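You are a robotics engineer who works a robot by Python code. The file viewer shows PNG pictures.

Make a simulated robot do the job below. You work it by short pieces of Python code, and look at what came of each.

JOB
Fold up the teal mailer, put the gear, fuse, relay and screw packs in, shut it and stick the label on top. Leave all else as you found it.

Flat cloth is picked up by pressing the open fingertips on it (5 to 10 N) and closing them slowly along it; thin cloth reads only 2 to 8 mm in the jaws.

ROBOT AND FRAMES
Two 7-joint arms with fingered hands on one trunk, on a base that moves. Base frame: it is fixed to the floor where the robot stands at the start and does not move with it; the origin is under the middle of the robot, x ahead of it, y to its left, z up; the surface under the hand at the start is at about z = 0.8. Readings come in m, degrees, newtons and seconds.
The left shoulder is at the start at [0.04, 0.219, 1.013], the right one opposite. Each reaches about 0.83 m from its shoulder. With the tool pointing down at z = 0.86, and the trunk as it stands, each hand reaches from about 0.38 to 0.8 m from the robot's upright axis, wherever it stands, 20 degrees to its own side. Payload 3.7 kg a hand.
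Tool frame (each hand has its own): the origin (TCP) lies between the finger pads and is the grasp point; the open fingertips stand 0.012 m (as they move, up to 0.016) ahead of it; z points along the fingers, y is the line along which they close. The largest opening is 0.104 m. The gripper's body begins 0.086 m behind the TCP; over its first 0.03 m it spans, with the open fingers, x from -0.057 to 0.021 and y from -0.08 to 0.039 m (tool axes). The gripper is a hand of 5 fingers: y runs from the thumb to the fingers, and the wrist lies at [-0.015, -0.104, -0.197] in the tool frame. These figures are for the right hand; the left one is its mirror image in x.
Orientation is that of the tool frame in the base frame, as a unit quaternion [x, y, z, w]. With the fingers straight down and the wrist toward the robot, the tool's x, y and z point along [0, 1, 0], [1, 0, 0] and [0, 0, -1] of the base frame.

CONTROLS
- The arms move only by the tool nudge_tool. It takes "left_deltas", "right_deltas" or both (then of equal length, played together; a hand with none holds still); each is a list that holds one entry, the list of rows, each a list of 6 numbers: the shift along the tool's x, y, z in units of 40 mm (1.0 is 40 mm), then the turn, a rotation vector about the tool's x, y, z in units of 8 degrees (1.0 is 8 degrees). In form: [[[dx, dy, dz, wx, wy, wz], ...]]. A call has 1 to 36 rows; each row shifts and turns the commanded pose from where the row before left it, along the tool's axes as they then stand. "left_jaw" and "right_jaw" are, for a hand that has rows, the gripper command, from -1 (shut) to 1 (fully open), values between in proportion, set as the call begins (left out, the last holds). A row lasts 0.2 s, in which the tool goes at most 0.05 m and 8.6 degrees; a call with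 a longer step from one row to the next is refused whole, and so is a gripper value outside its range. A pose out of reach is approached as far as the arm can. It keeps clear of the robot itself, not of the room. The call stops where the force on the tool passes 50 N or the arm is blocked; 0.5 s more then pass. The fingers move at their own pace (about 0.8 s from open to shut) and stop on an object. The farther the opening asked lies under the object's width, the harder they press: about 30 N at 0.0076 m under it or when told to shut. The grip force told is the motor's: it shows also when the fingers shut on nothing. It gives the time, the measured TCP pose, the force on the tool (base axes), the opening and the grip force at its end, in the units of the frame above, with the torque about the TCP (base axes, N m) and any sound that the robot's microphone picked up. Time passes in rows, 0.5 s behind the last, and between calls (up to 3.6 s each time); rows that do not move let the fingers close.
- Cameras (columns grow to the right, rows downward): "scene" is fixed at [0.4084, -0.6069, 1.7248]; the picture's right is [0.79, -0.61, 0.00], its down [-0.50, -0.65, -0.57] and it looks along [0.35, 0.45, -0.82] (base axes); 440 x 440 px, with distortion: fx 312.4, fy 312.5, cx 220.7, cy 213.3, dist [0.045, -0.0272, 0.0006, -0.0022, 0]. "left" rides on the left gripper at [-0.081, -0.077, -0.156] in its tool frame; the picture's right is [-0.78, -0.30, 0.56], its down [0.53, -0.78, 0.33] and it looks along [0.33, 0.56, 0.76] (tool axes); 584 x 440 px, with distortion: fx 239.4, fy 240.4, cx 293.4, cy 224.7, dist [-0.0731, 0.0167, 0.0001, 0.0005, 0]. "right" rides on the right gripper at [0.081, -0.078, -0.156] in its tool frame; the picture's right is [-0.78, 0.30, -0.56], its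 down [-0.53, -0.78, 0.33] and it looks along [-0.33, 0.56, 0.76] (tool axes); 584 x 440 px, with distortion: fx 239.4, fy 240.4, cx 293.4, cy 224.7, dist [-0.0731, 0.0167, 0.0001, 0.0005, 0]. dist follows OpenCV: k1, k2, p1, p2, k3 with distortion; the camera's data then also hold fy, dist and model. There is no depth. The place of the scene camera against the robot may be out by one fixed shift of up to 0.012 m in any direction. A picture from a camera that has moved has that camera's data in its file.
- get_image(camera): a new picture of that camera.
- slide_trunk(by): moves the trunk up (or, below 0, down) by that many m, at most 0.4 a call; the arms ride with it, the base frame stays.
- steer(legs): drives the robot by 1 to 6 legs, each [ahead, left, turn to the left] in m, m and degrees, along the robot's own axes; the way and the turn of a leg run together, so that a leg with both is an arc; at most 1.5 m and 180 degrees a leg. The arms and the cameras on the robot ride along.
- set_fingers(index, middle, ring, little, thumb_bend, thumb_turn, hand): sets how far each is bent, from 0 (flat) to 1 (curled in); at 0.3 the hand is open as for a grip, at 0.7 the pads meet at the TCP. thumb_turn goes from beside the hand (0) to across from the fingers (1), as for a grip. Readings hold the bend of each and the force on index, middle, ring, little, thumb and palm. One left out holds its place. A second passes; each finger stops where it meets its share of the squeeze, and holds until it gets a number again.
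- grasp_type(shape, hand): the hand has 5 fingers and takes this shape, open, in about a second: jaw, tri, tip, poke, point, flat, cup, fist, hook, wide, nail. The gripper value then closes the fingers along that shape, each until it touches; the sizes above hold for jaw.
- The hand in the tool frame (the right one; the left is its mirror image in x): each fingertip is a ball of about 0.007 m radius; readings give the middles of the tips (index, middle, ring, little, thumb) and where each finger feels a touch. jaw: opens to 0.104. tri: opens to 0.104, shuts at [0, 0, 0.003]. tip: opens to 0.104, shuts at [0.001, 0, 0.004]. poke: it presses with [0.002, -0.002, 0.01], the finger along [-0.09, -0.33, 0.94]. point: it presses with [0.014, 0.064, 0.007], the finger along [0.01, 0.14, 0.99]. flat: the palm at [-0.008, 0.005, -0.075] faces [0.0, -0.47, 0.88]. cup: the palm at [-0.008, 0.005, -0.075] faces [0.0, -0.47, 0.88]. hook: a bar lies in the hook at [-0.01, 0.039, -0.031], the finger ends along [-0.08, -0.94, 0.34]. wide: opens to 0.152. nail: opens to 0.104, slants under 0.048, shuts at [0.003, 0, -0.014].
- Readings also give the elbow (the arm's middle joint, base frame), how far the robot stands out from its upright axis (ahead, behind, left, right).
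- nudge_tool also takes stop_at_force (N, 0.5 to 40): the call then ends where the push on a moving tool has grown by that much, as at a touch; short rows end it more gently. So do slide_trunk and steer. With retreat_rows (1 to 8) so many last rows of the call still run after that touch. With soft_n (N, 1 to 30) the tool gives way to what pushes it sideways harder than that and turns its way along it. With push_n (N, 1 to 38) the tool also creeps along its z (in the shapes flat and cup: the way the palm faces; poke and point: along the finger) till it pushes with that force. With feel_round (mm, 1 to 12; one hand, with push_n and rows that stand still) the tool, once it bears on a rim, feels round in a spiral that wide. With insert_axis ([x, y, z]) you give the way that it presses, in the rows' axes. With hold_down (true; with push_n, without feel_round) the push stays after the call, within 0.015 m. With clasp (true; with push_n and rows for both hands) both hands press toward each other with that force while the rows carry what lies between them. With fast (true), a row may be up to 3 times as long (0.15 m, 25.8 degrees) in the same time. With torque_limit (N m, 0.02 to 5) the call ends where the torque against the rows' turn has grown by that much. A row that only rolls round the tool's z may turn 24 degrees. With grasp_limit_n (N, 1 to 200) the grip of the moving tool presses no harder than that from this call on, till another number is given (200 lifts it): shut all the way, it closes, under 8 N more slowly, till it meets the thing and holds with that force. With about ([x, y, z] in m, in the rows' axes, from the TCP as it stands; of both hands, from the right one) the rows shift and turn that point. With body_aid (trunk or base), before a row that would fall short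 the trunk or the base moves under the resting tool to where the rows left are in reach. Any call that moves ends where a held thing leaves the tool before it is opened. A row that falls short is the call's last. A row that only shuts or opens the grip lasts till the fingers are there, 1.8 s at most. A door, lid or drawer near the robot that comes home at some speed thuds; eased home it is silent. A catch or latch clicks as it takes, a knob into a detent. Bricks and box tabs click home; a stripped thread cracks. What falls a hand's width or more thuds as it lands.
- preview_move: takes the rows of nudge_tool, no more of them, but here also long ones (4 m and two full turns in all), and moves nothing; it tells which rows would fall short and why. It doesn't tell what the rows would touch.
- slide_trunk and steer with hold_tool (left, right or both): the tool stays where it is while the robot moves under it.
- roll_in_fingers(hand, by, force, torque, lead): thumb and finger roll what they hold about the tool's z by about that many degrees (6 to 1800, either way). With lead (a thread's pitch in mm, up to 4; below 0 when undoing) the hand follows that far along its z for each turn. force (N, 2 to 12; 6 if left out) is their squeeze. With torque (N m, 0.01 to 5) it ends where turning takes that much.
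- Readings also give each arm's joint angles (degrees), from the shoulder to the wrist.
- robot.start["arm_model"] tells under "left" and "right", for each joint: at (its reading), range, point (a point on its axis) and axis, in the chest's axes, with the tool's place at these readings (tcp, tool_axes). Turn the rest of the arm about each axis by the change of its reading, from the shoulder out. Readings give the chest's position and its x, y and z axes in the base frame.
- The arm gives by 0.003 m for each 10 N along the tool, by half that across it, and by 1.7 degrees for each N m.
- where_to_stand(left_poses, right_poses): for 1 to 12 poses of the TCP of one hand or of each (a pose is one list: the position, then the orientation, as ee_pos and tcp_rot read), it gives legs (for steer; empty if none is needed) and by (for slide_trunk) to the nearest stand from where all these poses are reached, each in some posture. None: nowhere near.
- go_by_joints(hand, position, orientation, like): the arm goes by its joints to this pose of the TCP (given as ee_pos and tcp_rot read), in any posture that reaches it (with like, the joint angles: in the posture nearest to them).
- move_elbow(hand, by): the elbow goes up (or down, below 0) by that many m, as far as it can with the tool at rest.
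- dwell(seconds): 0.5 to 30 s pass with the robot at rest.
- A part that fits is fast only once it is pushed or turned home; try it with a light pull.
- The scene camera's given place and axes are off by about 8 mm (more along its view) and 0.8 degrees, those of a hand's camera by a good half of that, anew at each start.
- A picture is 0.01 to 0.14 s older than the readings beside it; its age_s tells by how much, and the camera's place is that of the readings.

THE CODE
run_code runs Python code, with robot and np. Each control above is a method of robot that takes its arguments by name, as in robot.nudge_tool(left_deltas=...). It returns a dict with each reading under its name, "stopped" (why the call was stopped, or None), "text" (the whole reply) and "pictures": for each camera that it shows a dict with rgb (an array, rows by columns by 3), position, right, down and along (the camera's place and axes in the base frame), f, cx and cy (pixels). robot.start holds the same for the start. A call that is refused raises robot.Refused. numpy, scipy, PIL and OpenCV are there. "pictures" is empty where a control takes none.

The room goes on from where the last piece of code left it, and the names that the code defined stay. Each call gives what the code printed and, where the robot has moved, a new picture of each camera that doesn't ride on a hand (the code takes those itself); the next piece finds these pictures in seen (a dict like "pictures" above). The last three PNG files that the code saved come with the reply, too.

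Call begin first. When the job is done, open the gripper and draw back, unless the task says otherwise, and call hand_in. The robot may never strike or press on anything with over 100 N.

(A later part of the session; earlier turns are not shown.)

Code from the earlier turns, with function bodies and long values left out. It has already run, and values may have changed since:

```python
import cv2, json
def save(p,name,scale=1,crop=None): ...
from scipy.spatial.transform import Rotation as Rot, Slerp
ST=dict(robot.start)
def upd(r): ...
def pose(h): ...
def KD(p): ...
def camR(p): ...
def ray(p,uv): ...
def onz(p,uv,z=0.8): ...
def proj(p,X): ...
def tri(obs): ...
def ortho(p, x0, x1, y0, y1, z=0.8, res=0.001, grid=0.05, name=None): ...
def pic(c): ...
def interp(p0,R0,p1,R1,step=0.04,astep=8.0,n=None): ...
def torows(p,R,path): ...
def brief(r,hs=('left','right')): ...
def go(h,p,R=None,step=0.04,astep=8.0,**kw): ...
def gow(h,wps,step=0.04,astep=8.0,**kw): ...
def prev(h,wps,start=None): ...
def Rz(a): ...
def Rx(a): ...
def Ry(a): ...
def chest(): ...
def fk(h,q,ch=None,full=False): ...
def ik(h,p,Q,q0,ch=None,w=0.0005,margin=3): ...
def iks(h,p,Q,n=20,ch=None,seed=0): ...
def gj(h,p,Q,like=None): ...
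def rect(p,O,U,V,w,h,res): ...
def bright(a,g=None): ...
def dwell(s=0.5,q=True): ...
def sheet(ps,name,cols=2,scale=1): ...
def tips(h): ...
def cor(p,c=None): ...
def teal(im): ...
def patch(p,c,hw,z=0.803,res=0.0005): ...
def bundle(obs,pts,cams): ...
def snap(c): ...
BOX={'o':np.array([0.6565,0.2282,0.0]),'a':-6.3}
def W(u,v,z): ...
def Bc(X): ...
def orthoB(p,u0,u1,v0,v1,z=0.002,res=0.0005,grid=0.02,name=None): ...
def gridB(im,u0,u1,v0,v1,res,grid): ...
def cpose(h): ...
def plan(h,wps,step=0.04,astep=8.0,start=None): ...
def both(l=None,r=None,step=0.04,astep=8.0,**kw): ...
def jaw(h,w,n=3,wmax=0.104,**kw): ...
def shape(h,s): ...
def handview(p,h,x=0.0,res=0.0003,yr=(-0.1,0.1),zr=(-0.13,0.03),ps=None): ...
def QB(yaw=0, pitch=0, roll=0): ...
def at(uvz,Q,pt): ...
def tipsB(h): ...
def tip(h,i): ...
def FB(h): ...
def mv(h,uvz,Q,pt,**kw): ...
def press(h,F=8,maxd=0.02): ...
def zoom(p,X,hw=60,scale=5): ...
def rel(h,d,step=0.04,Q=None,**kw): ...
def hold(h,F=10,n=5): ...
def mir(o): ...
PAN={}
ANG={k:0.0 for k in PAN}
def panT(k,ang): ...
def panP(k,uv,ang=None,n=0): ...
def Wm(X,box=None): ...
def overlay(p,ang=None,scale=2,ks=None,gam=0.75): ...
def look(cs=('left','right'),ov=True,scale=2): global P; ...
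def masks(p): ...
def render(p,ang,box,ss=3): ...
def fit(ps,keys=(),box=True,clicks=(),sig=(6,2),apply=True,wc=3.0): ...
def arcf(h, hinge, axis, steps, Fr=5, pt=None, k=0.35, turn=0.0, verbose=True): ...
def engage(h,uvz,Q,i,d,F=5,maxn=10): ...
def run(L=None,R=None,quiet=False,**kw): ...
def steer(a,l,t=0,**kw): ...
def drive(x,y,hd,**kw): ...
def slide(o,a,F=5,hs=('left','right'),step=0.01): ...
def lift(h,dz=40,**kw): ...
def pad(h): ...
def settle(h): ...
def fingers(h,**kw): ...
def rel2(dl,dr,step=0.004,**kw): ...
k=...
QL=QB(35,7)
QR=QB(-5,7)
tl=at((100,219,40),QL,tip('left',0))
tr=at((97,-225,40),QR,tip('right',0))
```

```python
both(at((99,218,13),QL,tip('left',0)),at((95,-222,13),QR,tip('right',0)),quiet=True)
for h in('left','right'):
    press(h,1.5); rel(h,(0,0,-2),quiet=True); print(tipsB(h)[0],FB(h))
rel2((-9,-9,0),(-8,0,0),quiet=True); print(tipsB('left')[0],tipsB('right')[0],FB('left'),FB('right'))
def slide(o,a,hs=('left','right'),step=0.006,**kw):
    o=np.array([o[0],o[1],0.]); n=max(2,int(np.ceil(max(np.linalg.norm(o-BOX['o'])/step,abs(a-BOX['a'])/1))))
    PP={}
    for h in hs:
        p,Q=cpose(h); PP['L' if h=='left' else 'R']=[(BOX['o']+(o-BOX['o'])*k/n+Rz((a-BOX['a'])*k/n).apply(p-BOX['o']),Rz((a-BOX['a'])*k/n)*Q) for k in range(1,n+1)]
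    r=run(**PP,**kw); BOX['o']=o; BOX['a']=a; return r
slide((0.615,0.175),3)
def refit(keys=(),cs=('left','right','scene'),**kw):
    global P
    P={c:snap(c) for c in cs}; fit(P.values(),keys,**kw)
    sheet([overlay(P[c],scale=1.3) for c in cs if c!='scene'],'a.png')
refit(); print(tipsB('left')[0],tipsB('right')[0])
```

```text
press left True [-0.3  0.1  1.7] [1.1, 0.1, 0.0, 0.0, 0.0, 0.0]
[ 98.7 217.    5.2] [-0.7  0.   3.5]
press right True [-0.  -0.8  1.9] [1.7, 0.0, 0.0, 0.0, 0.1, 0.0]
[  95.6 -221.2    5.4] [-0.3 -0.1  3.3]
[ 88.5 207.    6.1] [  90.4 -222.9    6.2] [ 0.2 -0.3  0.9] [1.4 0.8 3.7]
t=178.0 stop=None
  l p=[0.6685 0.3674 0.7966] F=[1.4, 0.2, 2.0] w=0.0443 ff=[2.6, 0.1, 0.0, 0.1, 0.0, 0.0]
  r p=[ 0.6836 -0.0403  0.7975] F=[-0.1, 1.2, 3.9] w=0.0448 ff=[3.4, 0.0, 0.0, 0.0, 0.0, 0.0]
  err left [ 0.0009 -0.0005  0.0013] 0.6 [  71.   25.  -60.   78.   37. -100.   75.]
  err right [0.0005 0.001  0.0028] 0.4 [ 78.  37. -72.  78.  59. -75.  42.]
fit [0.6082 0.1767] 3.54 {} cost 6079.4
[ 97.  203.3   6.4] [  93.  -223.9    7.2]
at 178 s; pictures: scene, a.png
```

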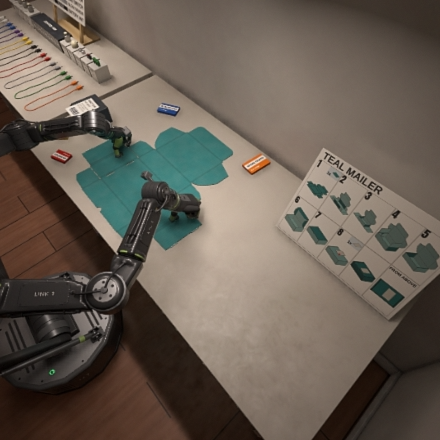

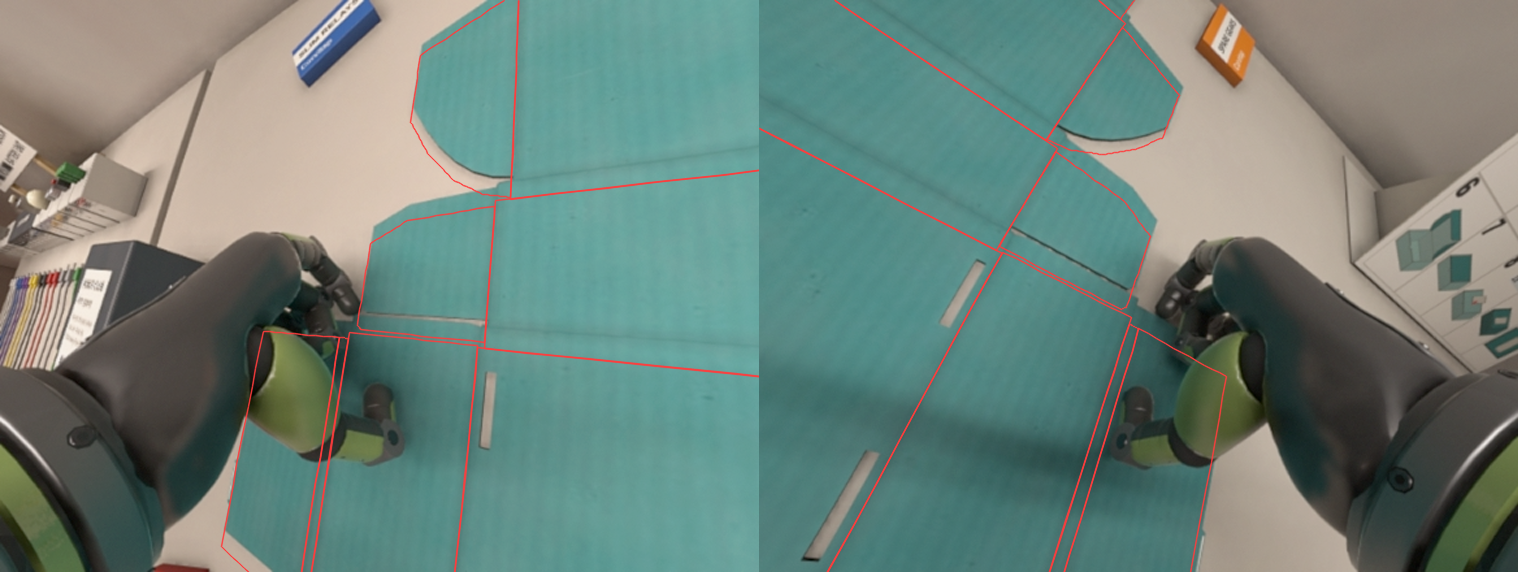

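```python
BOX['o']=np.array([0.62,0.177,0])
sheet([np.uint8(np.stack([render(p,ANG,BOX),*masks(p)],2)*255) for p in P.values()],'a.png')
fit(P.values(),apply=False,sig=(2,))
```

```text
fit [0.616  0.1795] 2.93 {} cost 4734.1
at 178 s; pictures: a.png
```

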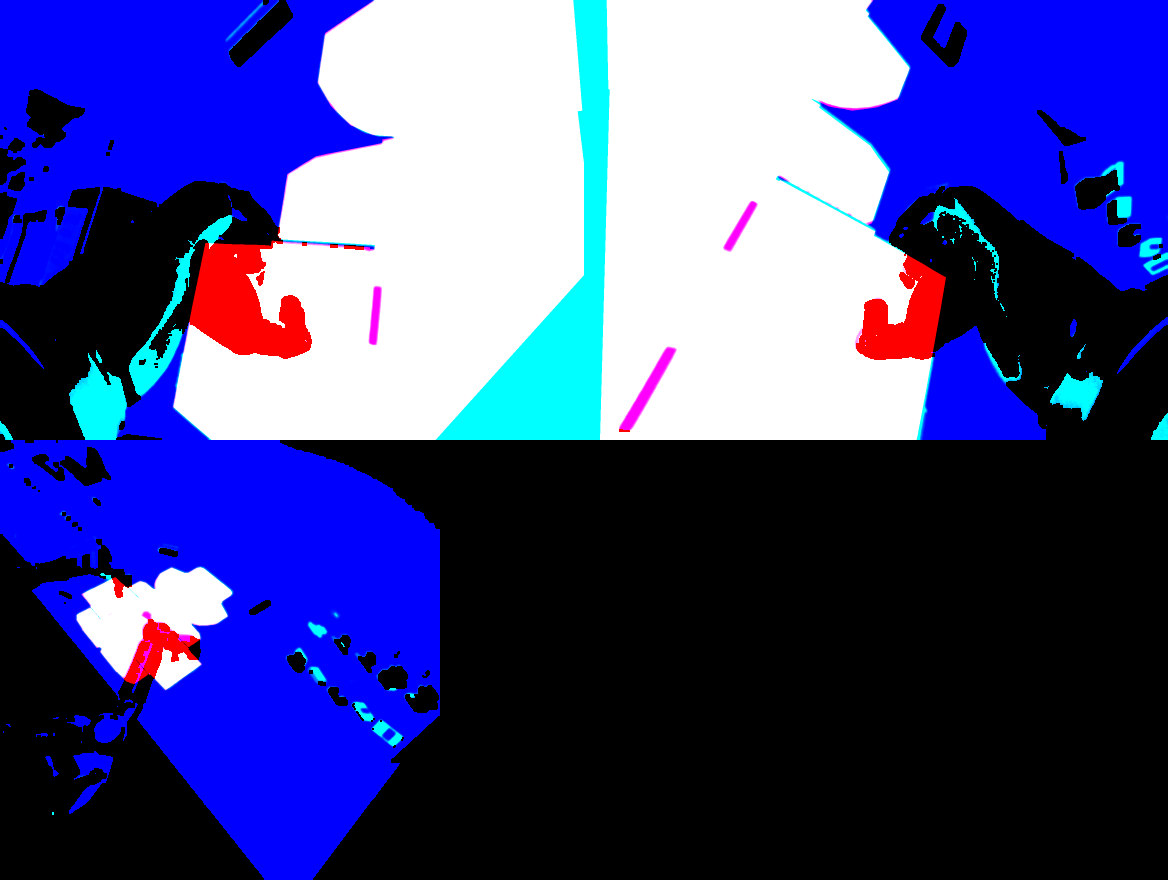

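```python
_um={}
def undist(p):
    K,D=KD(p); H,Wd=p['rgb'].shape[:2]; pad=30 if p['cam']!='scene' else 0
    K2=K.copy();K2[0,2]+=pad;K2[1,2]+=pad; sz=(Wd+2*pad,H+2*pad)
    if p['cam'] not in _um: _um[p['cam']]=cv2.initUndistortRectifyMap(K,D,None,K2,sz,cv2.CV_32FC1)
    return K2,sz,_um[p['cam']]
_masks=masks
OWN=np.array([[0,275],[45,280],[130,212],[190,175],[218,176],[236,195],[236,235],[200,265],[195,320],[140,405],[120,440],[0,440]])
def masks(p):
    t,kn=_masks(p)
    if p['cam']=='left': cv2.fillPoly(kn,[OWN.astype(np.int32)],0)
    if p['cam']=='right': cv2.fillPoly(kn,[(np.c_[583-OWN[:,0],OWN[:,1]]).astype(np.int32)],0)
    _,_,(mx,my)=undist(p)
    return cv2.remap(t,mx,my,cv2.INTER_LINEAR),(cv2.remap(kn,mx,my,cv2.INTER_LINEAR)>0.99).astype(np.float32)
def clipz(c,z0=0.02):
    o=[]
    for a,b in zip(c,np.roll(c,-1,0)):
        if a[2]>z0:o.append(a)
        if (a[2]>z0)!=(b[2]>z0): o.append(a+(b-a)*(z0-a[2])/(b[2]-a[2]))
    return np.array(o)
SLOTS=[[(a,s*117),(b,s*117),(b,s*121),(a,s*121)] for a,b in((27,60),(-60,-27)) for s in(1,-1)]
def render(p,ang,box,ss=3):
    K2,sz,_=undist(p); m=np.zeros((sz[1]*ss,sz[0]*ss),np.uint8); Rc=camR(p)
    def draw(k,o,val):
        c=clipz((Wm(panP(k,o,ang),box)-p['position'])@Rc)
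        if len(c)>2:
            uv=c[:,:2]/c[:,2:]*[K2[0,0],K2[1,1]]+K2[:2,2]
            cv2.fillPoly(m,[np.round(((uv+0.5)*ss-0.5)*16).astype(np.int32)],val,cv2.LINE_8,4)
    for k in PAN:
        draw(k,PAN[k][3],255)
        if k=='base':
            for sl in SLOTS: draw(k,sl,0)
    return cv2.resize(m,sz,interpolation=cv2.INTER_AREA).astype(np.float32)/255
fit(P.values())
slide((0.572,0.14),4.8)
slide((0.563,0.045),4.8)
refit(); print(tipsB('left')[0],tipsB('right')[0])
```

```text
fit [0.6204 0.1767] 3.78 {} cost 435.3
t=180.7 stop=None
  l p=[0.6165 0.3308 0.7984] F=[0.4, 0.3, 2.7] w=0.0446 ff=[3.6, 0.0, 0.1, 0.0, 0.0, 0.0]
  r p=[ 0.6405 -0.0792  0.7961] F=[0.3, 1.0, 3.6] w=0.0448 ff=[4.2, 0.1, 0.0, 0.0, 0.0, 0.0]
  err left [ 0.0007 -0.0013  0.0031] 0.5 [  69.   25.  -61.   91.   38. -109.   85.]
  err right [ 0.002  -0.0024  0.0014] 0.3 [ 76.  48. -70.  90.  60. -76.  42.]
t=184.3 stop=None
  l p=[0.6074 0.2373 0.7963] F=[0.1, 1.3, 2.8] w=0.0452 ff=[2.7, 0.0, 0.0, 0.0, 0.0, 0.0]
  r p=[ 0.633  -0.1729  0.798 ] F=[0.1, 0.0, 3.8] w=0.0447 ff=[3.3, 0.1, 0.0, 0.0, 0.1, 0.0]
  err left [0.0006 0.0002 0.001 ] 0.3 [  77.   14.  -73.   85.   44. -108.   97.]
  err right [ 0.0035 -0.0011  0.0033] 0.3 [ 74.  58. -69.  87.  67. -70.  30.]
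fit [0.5617 0.0448] 4.45 {} cost 989.7
[ 87.4 205.2   6.1] [  85.4 -225.     7.7]
at 184 s; pictures: scene, a.png
```

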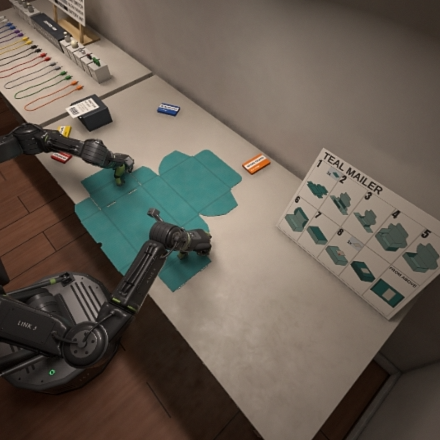

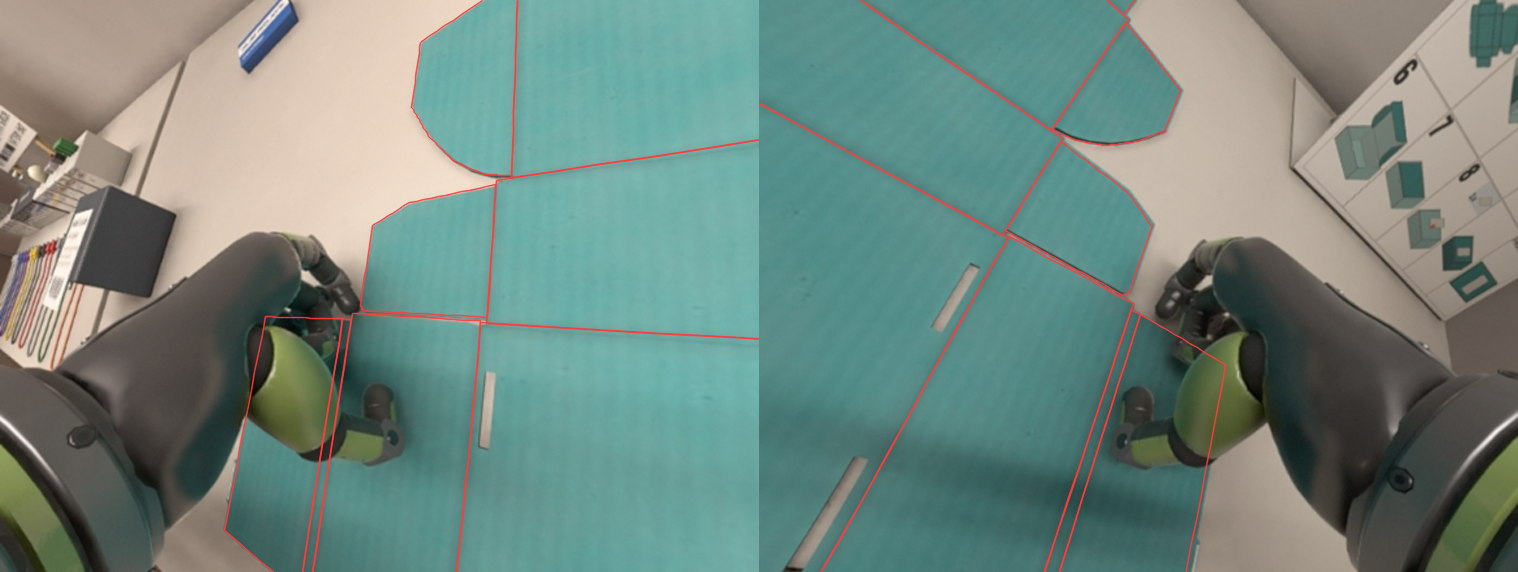

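```python
rel2((8,8,0),(8,0,0),quiet=True); rel2((3,3,90),(3,0,90),step=0.02,quiet=True)
both((W(0,0.17,0.12),QB(-30)),(W(-0.02,-0.15,0.12),QB(0)),quiet=True)
shape('left','poke'); fingers('right',index=0.93)
p,Q=pose('left');
drive(-0.06,0.0,4.5)
both(at((10,40,60),QB(-60),tip('left',0)),at((-185,-30,60),QB(0,-15),tip('right',4)))
refit()
```

```text
base [-0.0639, 0.0078, 4.6] None
t=198.2 stop=None
  l p=[0.5674 0.0861 0.8662] F=[1.0, -0.2, 0.5] w=0.0001 ff=[0.0, 0.0, 0.0, 0.0, 0.0, 0.0]
  r p=[0.4142 0.0018 0.8559] F=[-0.5, -0.6, -0.5] w=0.0195 ff=[0.0, 0.0, 0.1, 0.0, 0.1, 0.0]
  err left [-0.0023 -0.0019  0.002 ] 0.1 [ 86.  15. -69.  53.  90. -69. -26.]
  err right [ 0.0019 -0.0004  0.0022] 0.2 [  81.   26.  -79.  123.   33. -100.   85.]
fit [0.5623 0.0449] 4.07 {} cost 458.2
at 198 s; pictures: scene, a.png
```

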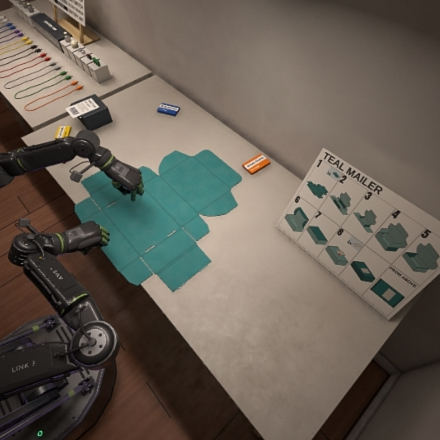

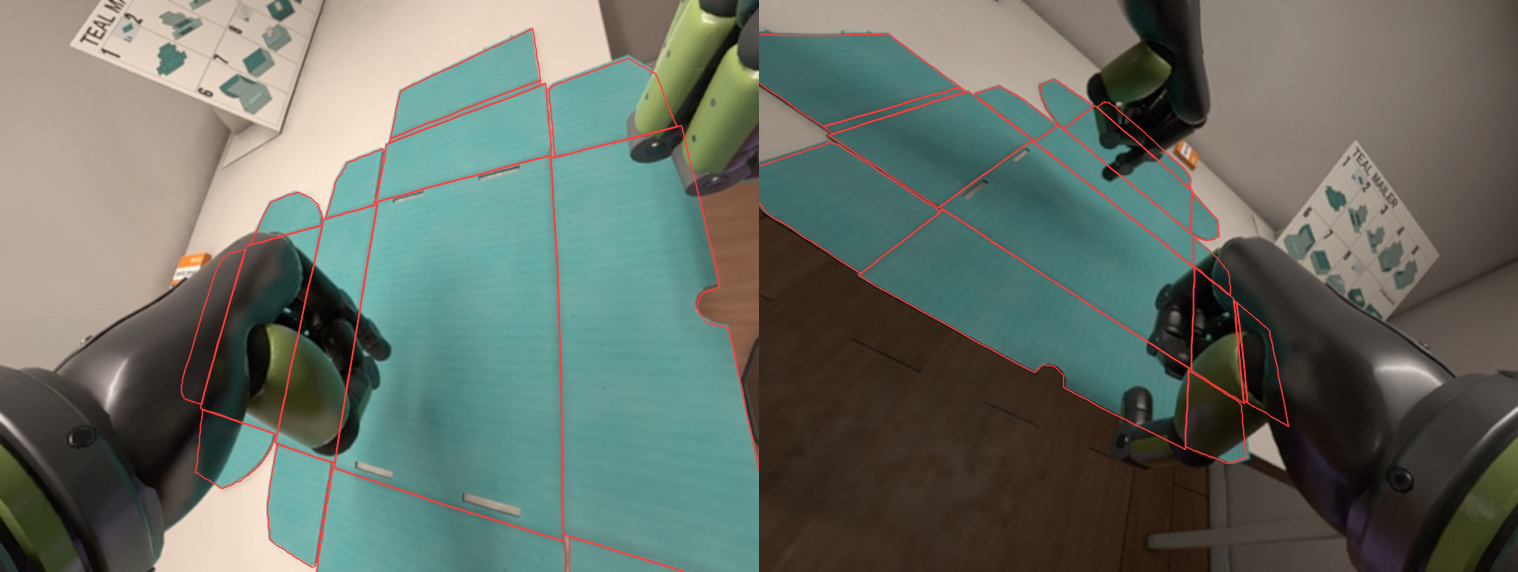

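```python
def holdat(h,u,v,Q,F=20,i=0,z0=22):
    mv(h,(u,v,z0),Q,tip(h,i),quiet=True); mv(h,(u,v,12),Q,tip(h,i),quiet=True)
    press(h,4); 
    run(**{'L' if h=='left' else 'R':[cpose(h)]*6},push_n=F,hold_down=True,quiet=True); print('hold',tipsB(h)[i],FB(h))
def arc(h,hinge,axis,total,pt,chunk=10,turn=0.0,dr=0.0,fmax=15,verbose=True,da=4):
    hinge=np.array(hinge,float); axis=np.array(axis,float); pt=np.array(pt)
    nc=max(1,int(np.ceil(abs(total)/chunk))); d=total/nc
    for c in range(nc):
        p,Q=cpose(h); X=Bc(p+Q.apply(pt))*1000; rv=X-hinge; ax=axis*(rv@axis); rv=rv-ax; rr=np.linalg.norm(rv); er=rv/rr
        path=[]; n=max(1,int(np.ceil(abs(d)/da)),int(np.ceil(abs(d*turn)/8)))
        for j in range(1,n+1):
            Rj=Rot.from_rotvec(axis*np.radians(d*j/n)); Xn=hinge+ax+Rj.apply(er)*(rr+dr/nc*j/n)
            Qj=Rot.from_rotvec(Rz(BOX['a']).apply(axis)*np.radians(turn*d*j/n))*Q
            path.append(at(Xn,Qj,pt))
        r=run(**{'L' if h=='left' else 'R':path},quiet=True)
        er=Rj.apply(er); F=FB(h); et=np.cross(axis,er); o='left' if h=='right' else 'right'
        err=np.linalg.norm(pose(h)[0]-path[-1][0])*1000
        if verbose: print('+%.0f'%(d*(c+1)),Xn.round(),'Fr %.1f Ft %.1f'%(F@er,F@et),ST[h+'_finger forces'],'oth',FB(o),'err %.0f'%err,r['stopped'] or '',sounds(r))
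        if r['stopped'] or np.linalg.norm(F)>fmax or err>12: print('ABORT'); return False
    return True
def sounds(r): return ' | '.join(l for l in r['text'].split('\n') if 'sound' in l or 'heard' in l or 'click' in l)
holdat('left',10,40,QB(-60),20)
QR=QB(0,-20); t4=tip('right',4)
gow('right',[at((-180,-30,40),QR,t4),at((-180,-30,-10),QR,t4),at((-152,-30,-10),QR,t4)+(0.007,)])
arc('right',(-82,0,1.5),(0,1,0),45,t4,chunk=9)
```

```text
press left True [0.3 0.6 1.6] [1.2, 0.0, 0.0, 0.0, 0.0, 0.1]
hold [10.1 41.9 10. ] [ 2.2 -3.4 19.9]
t=204.7 stop=None
  r p=[0.4454 0.0047 0.7887] F=[0.0, 0.1, -0.4] w=0.0195 ff=[0.0, 0.0, 0.1, 0.0, 0.5, 0.0]
  err right [-0.0007 -0.0009  0.0021] 0.4 [ 74.  27. -88. 117.  18. -91.  89.]
+9 [-153.  -30.    1.] Fr -0.3 Ft -2.3 [0.0, 0.0, 0.1, 0.0, 2.5, 0.0] oth [ 4.1 -5.1 17. ] err 2  
+18 [-152.  -30.   12.] Fr -0.7 Ft -4.3 [0.1, 0.0, 0.1, 0.1, 4.2, 0.1] oth [ 4.7 -4.5 18.7] err 2  
+27 [-150.  -30.   23.] Fr -1.3 Ft -5.1 [0.0, 0.1, 0.0, 0.0, 5.2, 0.0] oth [ 2.9 -3.  18.2] err 2  
+36 [-145.  -30.   33.] Fr -2.1 Ft -5.1 [0.0, 0.1, 0.0, 0.1, 4.7, 0.0] oth [ 3.6 -3.4 18.5] err 3  
+45 [-140.  -30.   43.] Fr -2.2 Ft -4.3 [0.0, 0.0, 0.1, 0.0, 4.6, 0.1] oth [ 2.9 -3.8 19.1] err 3
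at 210 s; pictures: scene
```

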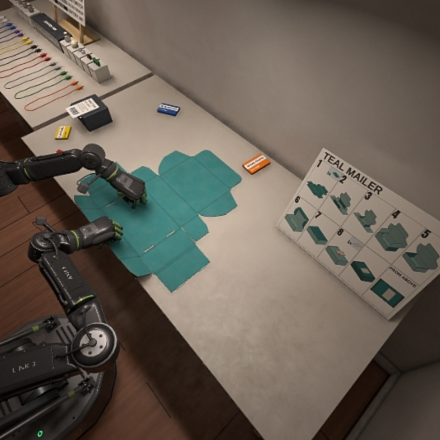

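```python
ok=arc('right',(-82,0,1.5),(0,1,0),65,t4,chunk=13,turn=0.3)
ANG['front']=108
refit(['front'])
```

```text
+13 [-129.  -30.   55.] Fr -1.0 Ft -4.3 [0.1, 0.1, 0.0, 0.1, 4.2, 0.1] oth [ 2.8 -3.7 19.3] err 4  
+26 [-116.  -30.   64.] Fr -1.3 Ft -3.7 [0.0, 0.0, 0.2, 0.0, 3.9, 0.0] oth [ 1.5 -2.6 17.8] err 4  
+39 [-101.  -30.   70.] Fr -0.8 Ft -3.9 [0.1, 0.0, 0.0, 0.0, 3.4, 0.0] oth [ 2.7 -3.7 19. ] err 5  
+52 [-85. -30.  72.] Fr -0.4 Ft -2.4 [0.1, 0.0, 0.0, 0.1, 3.3, 0.0] oth [ 2.  -3.4 18.6] err 6  
+65 [-69. -30.  71.] Fr -1.2 Ft -4.0 [0.2, 0.1, 0.0, 0.0, 3.4, 0.1] oth [ 2.8 -4.  18. ] err 5  
fit [0.5603 0.0472] 3.8 {'front': np.float64(105.1)} cost 1559.0
at 216 s; pictures: scene, a.png
```

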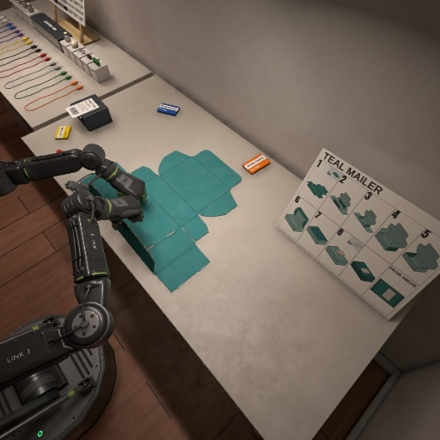

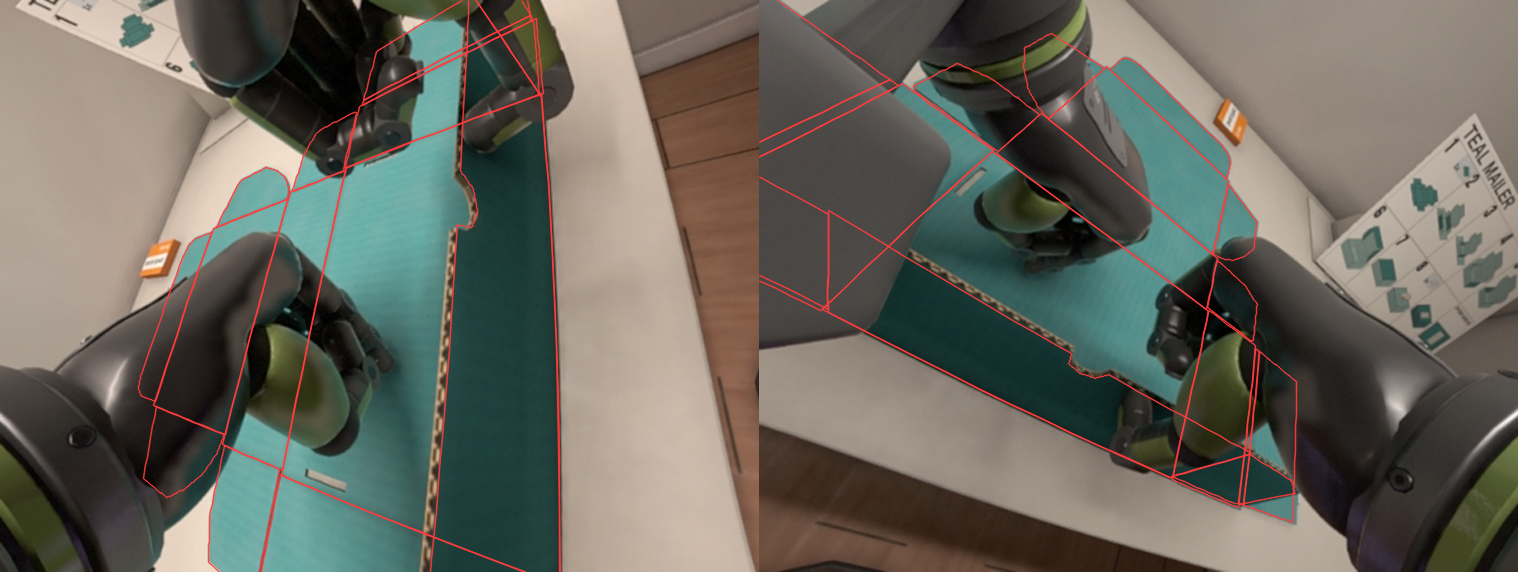

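```python
arc('right',(-82,0,1.5),(0,1,0),-45,t4,chunk=15,turn=0.3)
ANG['front']=80
refit(['front'])
dwell(5); fit([snap(c) for c in('left','right','scene')],['front'])
```

```text
+-15 [-85. -33.  73.] Fr 1.2 Ft -2.1 [0.1, 0.1, 0.0, 0.1, 2.1, 0.1] oth [ 3.3 -3.1 17.7] err 4  
+-30 [-104.  -33.   69.] Fr 0.5 Ft -0.7 [0.0, 0.1, 0.1, 0.0, 0.9, 0.1] oth [ 1.7 -2.8 18.9] err 5  
+-45 [-121.  -33.   61.] Fr -0.3 Ft 0.9 [0.0, 0.0, 0.1, 0.0, 0.1, 0.1] oth [ 3.7 -3.2 18.9] err 2  
fit [0.5599 0.0473] 3.91 {'front': np.float64(70.4)} cost 408.5
fit [0.5594 0.0467] 3.73 {'front': np.float64(69.5)} cost 399.8
at 225 s; pictures: scene, a.png
```

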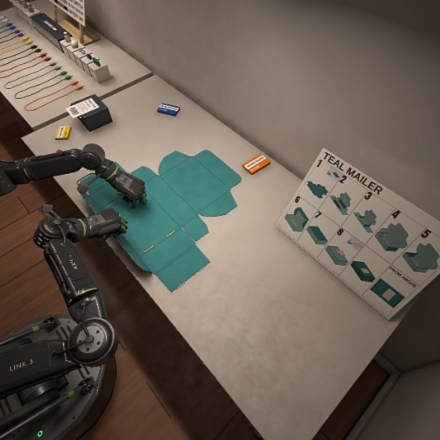

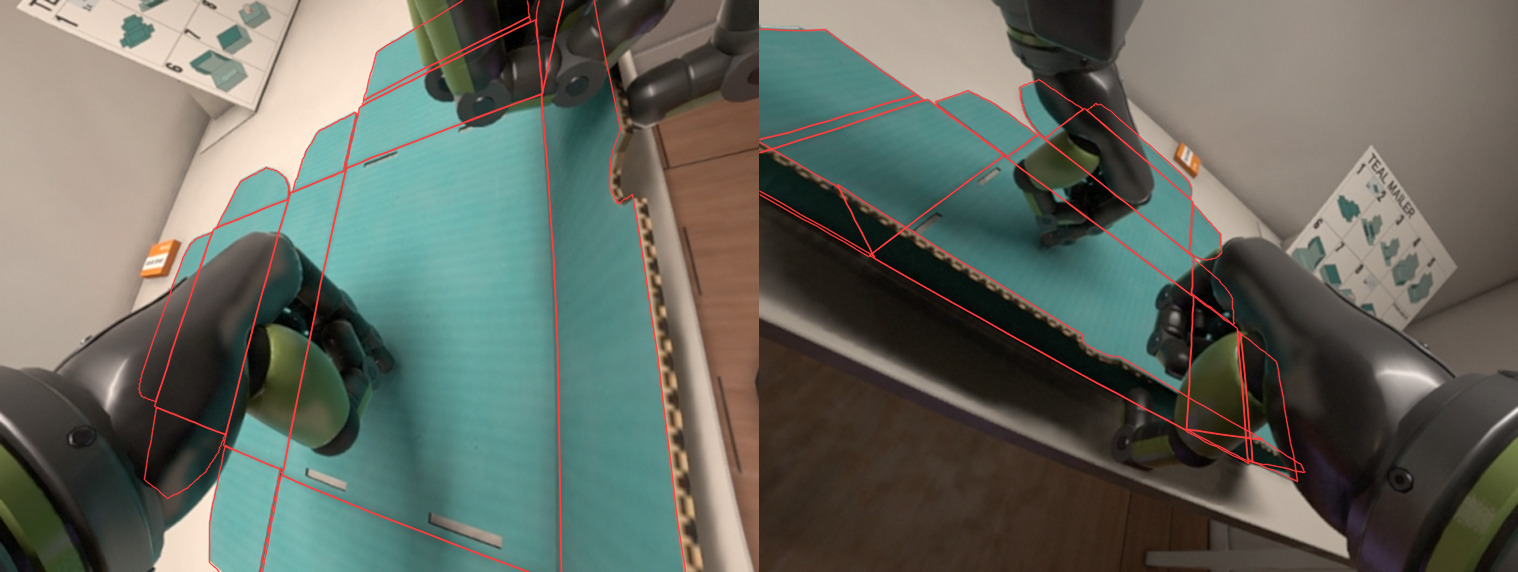

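```python
def polar(hinge,axis,e0,r,th,along,off):
    # ball centre for a panel at angle th (from flat direction e0), ball behind the panel by off
    axis=np.array(axis,float); e=Rot.from_rotvec(axis*np.radians(th)).apply(e0); n=np.cross(axis,e)
    return np.array(hinge,float)+e*r-n*off+np.array(along,float)
FH=((-82,0,1.5),(0,1,0),(-1,0,0))
QR=QB(0,-10)
mv('right',polar(*FH,69,62,(0,-65,0),9),QR,t4,step=0.01)
arc('right',FH[0],FH[1],66,t4,chunk=22,turn=0.3)
ANG['front']=124; fit([snap(c) for c in('left','right','scene')],['front'])
arc('right',FH[0],FH[1],-50,t4,chunk=50,turn=0.3)
ANG['front']=90; refit(['front'])
```

```text
t=226.7 stop=None
  r p=[ 0.4743 -0.0242  0.851 ] F=[-0.8, 0.6, 0.0] w=0.0201 ff=[0.0, 0.0, 0.0, 0.0, 0.0, 0.0]
  err right [0.0007 0.0008 0.0019] 0.2 [ 81.  30. -77. 110.  39. -90.  75.]
+22 [-98. -65.  69.] Fr 1.2 Ft -1.9 [0.0, 0.0, 0.1, 0.1, 1.3, 0.0] oth [ 2.6 -2.9 19.9] err 2  
+44 [-72. -65.  70.] Fr -1.2 Ft -2.7 [0.0, 0.0, 0.0, 0.1, 2.8, 0.0] oth [ 2.2 -3.  18.3] err 2  
+66 [-47. -65.  61.] Fr -1.3 Ft -4.4 [0.0, 0.1, 0.1, 0.0, 4.1, 0.0] oth [ 2.5 -3.8 19.4] err 5  
fit [0.5589 0.0454] 3.85 {'front': np.float64(125.5)} cost 1843.6
+-50 [-105.  -64.   67.] Fr 0.1 Ft -0.1 [0.0, 0.0, 0.0, 0.1, 0.0, 0.0] oth [ 2.9 -4.3 19.8] err 4  
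fit [0.5607 0.0469] 3.78 {'front': np.float64(87.5)} cost 624.1
at 235 s; pictures: scene, a.png
```

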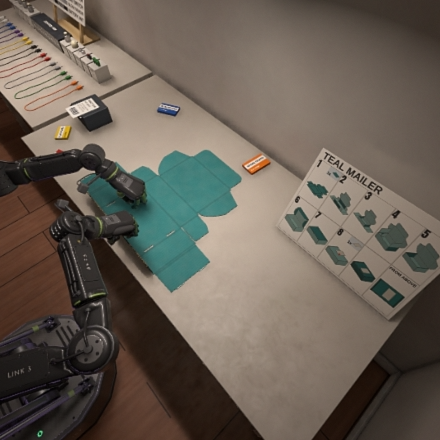

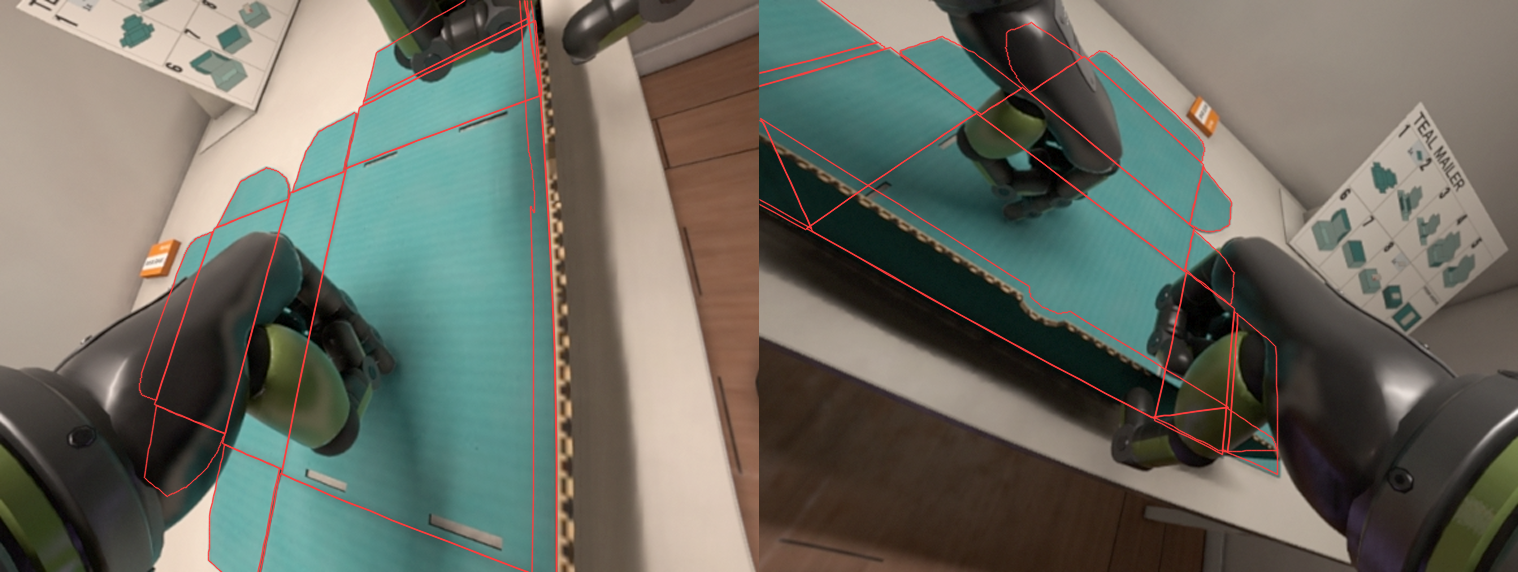

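```python
def aclick(k,uv,c,px,off=0,scale=1.3,apply=True):
    p=P[c] if isinstance(c,str) else c; px=(np.array([px[0]-off,px[1]])+0.5)/scale-0.5
    th=np.arange(ANG[k]-70,ANG[k]+70,0.25); e=[np.linalg.norm(proj(p,Wm(panP(k,uv,{**ANG,k:t})))[0]-px) for t in th]
    i=int(np.argmin(e)); print(k,th[i],'res px',round(e[i],1))
    if apply: ANG[k]=float(th[i])
aclick('front',(-160,11),'right',(1018,291),759)
```

```text
front 83.79949595948271 res px 5.2
at 235 s; pictures: none, as the robot has not moved
```

```python
lift('left',25); lift('left',10)
holdat('left',45,45,QB(-70),20,z0=30)
mv('right',polar(*FH,69,76,(0,-65,0),9),QB(0,-5),t4,step=0.01)
arc('right',FH[0],FH[1],63,t4,chunk=21,turn=0.3)
ANG['front']=135; refit(['front']); import shutil; shutil.copy('a.png','b.png')
dwell(2,False)
arc('right',FH[0],FH[1],-58,t4,chunk=60,turn=0.3)
ANG['front']=90; refit()
```

```text
press left True [-0.4 -0.3 -0.5] [0.1, 0.1, 0.0, 0.0, 0.0, 0.0]
hold [39.1 46.6  9.7] [ 1.8 -2.8 20.4]
t=242.4 stop=None
  r p=[ 0.49   -0.0236  0.8586] F=[-0.2, -0.2, -0.5] w=0.0199 ff=[0.0, 0.0, 0.0, 0.0, 0.0, 0.0]
  err right [0.0012 0.0002 0.0042] 0.4 [ 84.  28. -76. 103.  47. -88.  71.]
+21 [-83. -65.  71.] Fr -1.3 Ft -0.9 [0.1, 0.0, 0.0, 0.1, 1.2, 0.1] oth [ 2.4 -2.7 17.7] err 5  
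+42 [-58. -65.  67.] Fr 0.3 Ft -2.3 [0.1, 0.1, 0.1, 0.0, 3.0, 0.1] oth [ 0.2 -1.5 20.3] err 4  
+63 [-36. -65.  54.] Fr -0.5 Ft -6.0 [0.0, 0.1, 0.0, 0.0, 5.6, 0.0] oth [ 0.3 -0.9 19.1] err 7  
fit [0.5587 0.0469] 3.76 {'front': np.float64(135.0)} cost 823.3
t=249.0 stop=None
  l p=[0.5987 0.0975 0.8137] F=[0.8, -1.7, 20.5] w=0.0001 ff=[19.8, 0.1, 0.1, 0.0, 0.0, 0.0]
  r p=[ 0.5512 -0.0182  0.8379] F=[-4.3, -2.2, 2.6] w=0.0210 ff=[0.0, 0.0, 0.0, 0.1, 5.0, 0.0]
+-58 [-101.  -65.   70.] Fr -0.8 Ft 0.5 [0.1, 0.0, 0.0, 0.0, 0.0, 0.0] oth [ 0.9 -1.5 22.1] err 4  
fit [0.5673 0.0483] 3.78 {} cost 1130.3
at 252 s; pictures: scene, b.png, a.png
```

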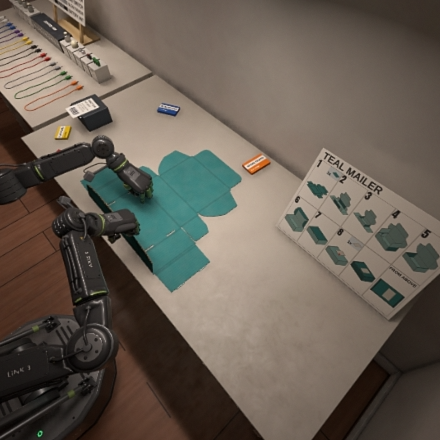

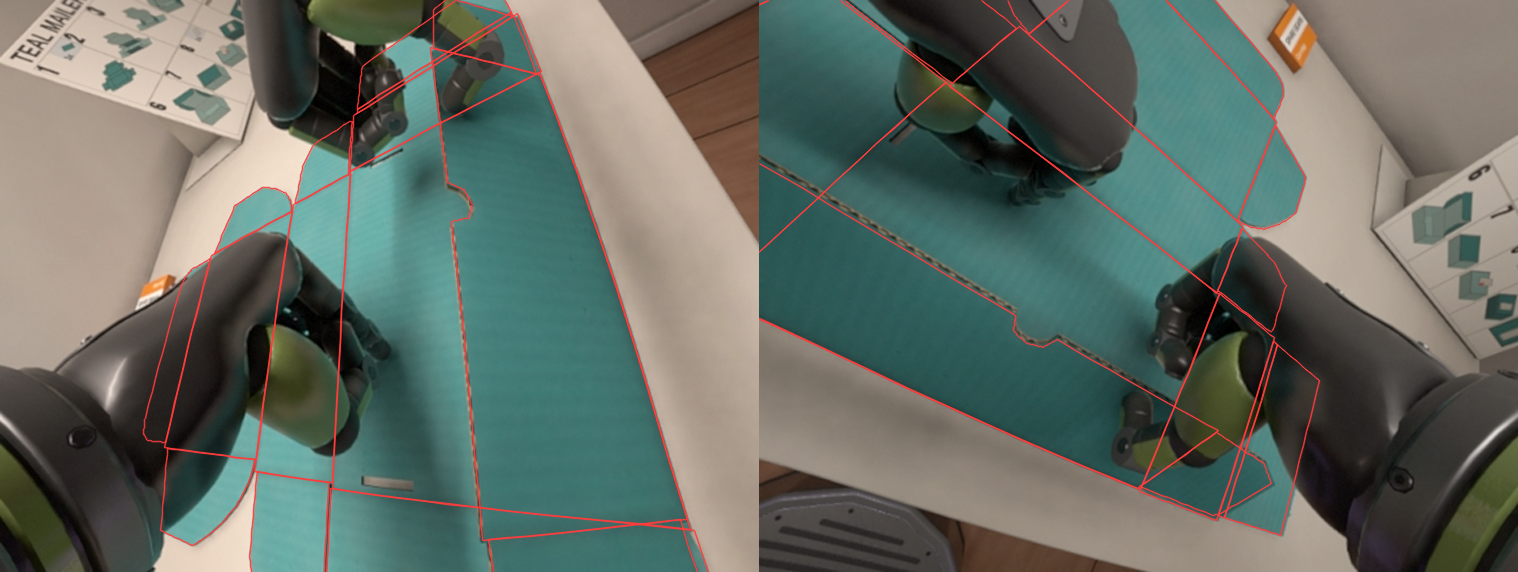

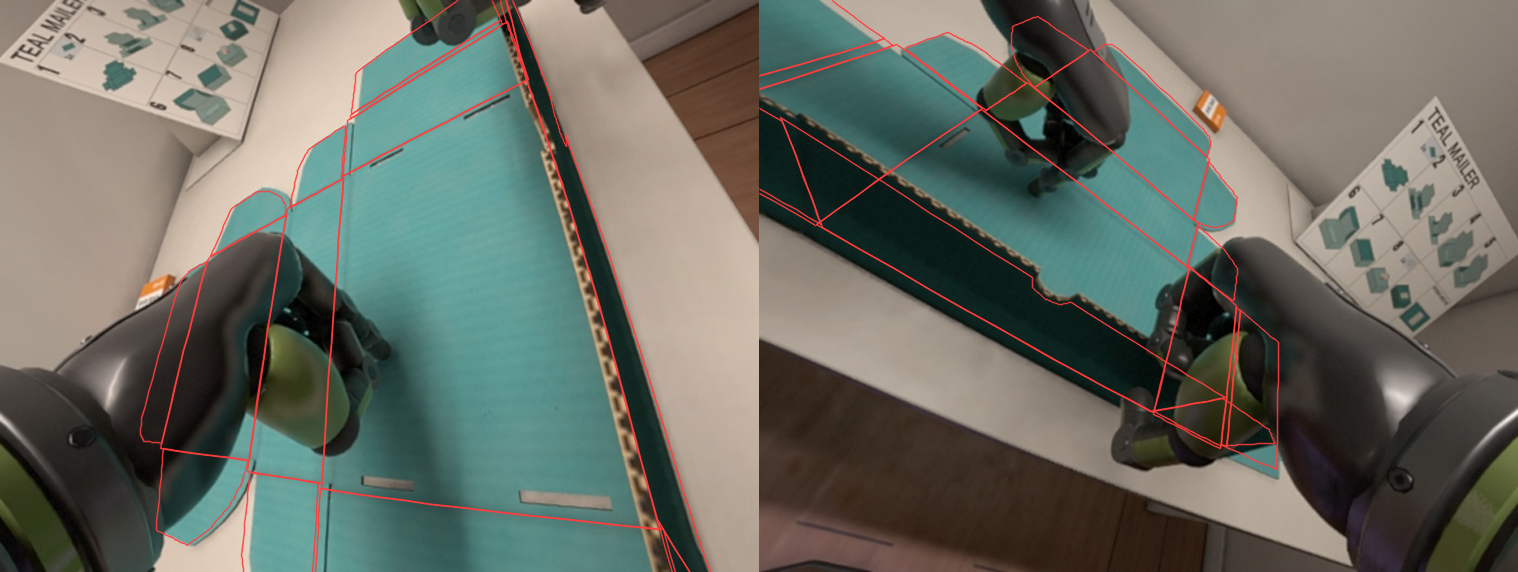

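```python
def _masks(p):
    im=cv2.GaussianBlur(p['rgb'],(0,0),0.6).astype(np.float32); R,G,B=im[...,0],im[...,1],im[...,2]; s=im.sum(2)+1
    t=(((G-R)/s>0.085)&((B-R)/s>0.06)&(s>70)|((G-R)/s>0.2)&((B-R)/s>0.14)&(s>22))&((G-B)/s>-0.03)
    bg=((R-G)/s>0.005)&((R-B)/s<0.16)&(s>(235 if p['cam']!='right' else 190))
    kn=(t|bg).astype(np.uint8); kn=cv2.morphologyEx(kn,cv2.MORPH_CLOSE,np.ones((4,4),np.uint8))
    soft=np.clip(((G-R)/s+0.02)/0.13,0,1)
    dark=(s<(110 if p['cam']!='right' else 80))&~t
    kn[cv2.dilate(dark.astype(np.uint8),np.ones((2,2),np.uint8))>0]=0
    cl=cv2.morphologyEx(t.astype(np.uint8),cv2.MORPH_CLOSE,cv2.getStructuringElement(cv2.MORPH_ELLIPSE,(15,15) if p['cam']!='scene' else (3,3)))
    kn[cv2.dilate(((cl>0)&~t).astype(np.uint8),np.ones((3,3),np.uint8))>0]=0
    return soft*(kn>0),kn.astype(np.float32)
BOX['o']=np.array([0.559,0.0469,0]); ANG['front']=95
refit(['front'])
```

```text
fit [0.5587 0.0467] 3.7 {'front': np.float64(97.4)} cost 463.8
at 252 s; pictures: a.png
```

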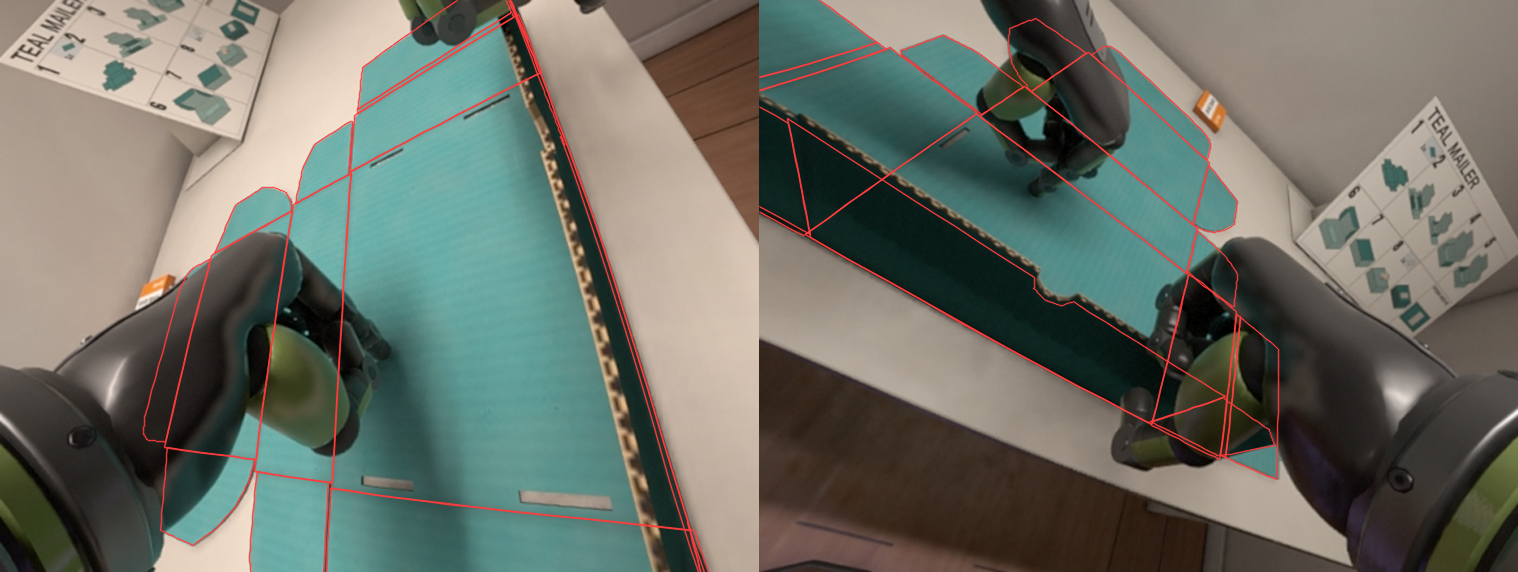

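```python
aclick('front',(-160,11),'left',(548,153),0)
aclick('front',(-160,11),'right',(1037,267),759)
look()
```

```text
front 101.13554473698397 res px 7.5
front 102.13554473698397 res px 2.3
at 252 s; pictures: left.png, right.png
```

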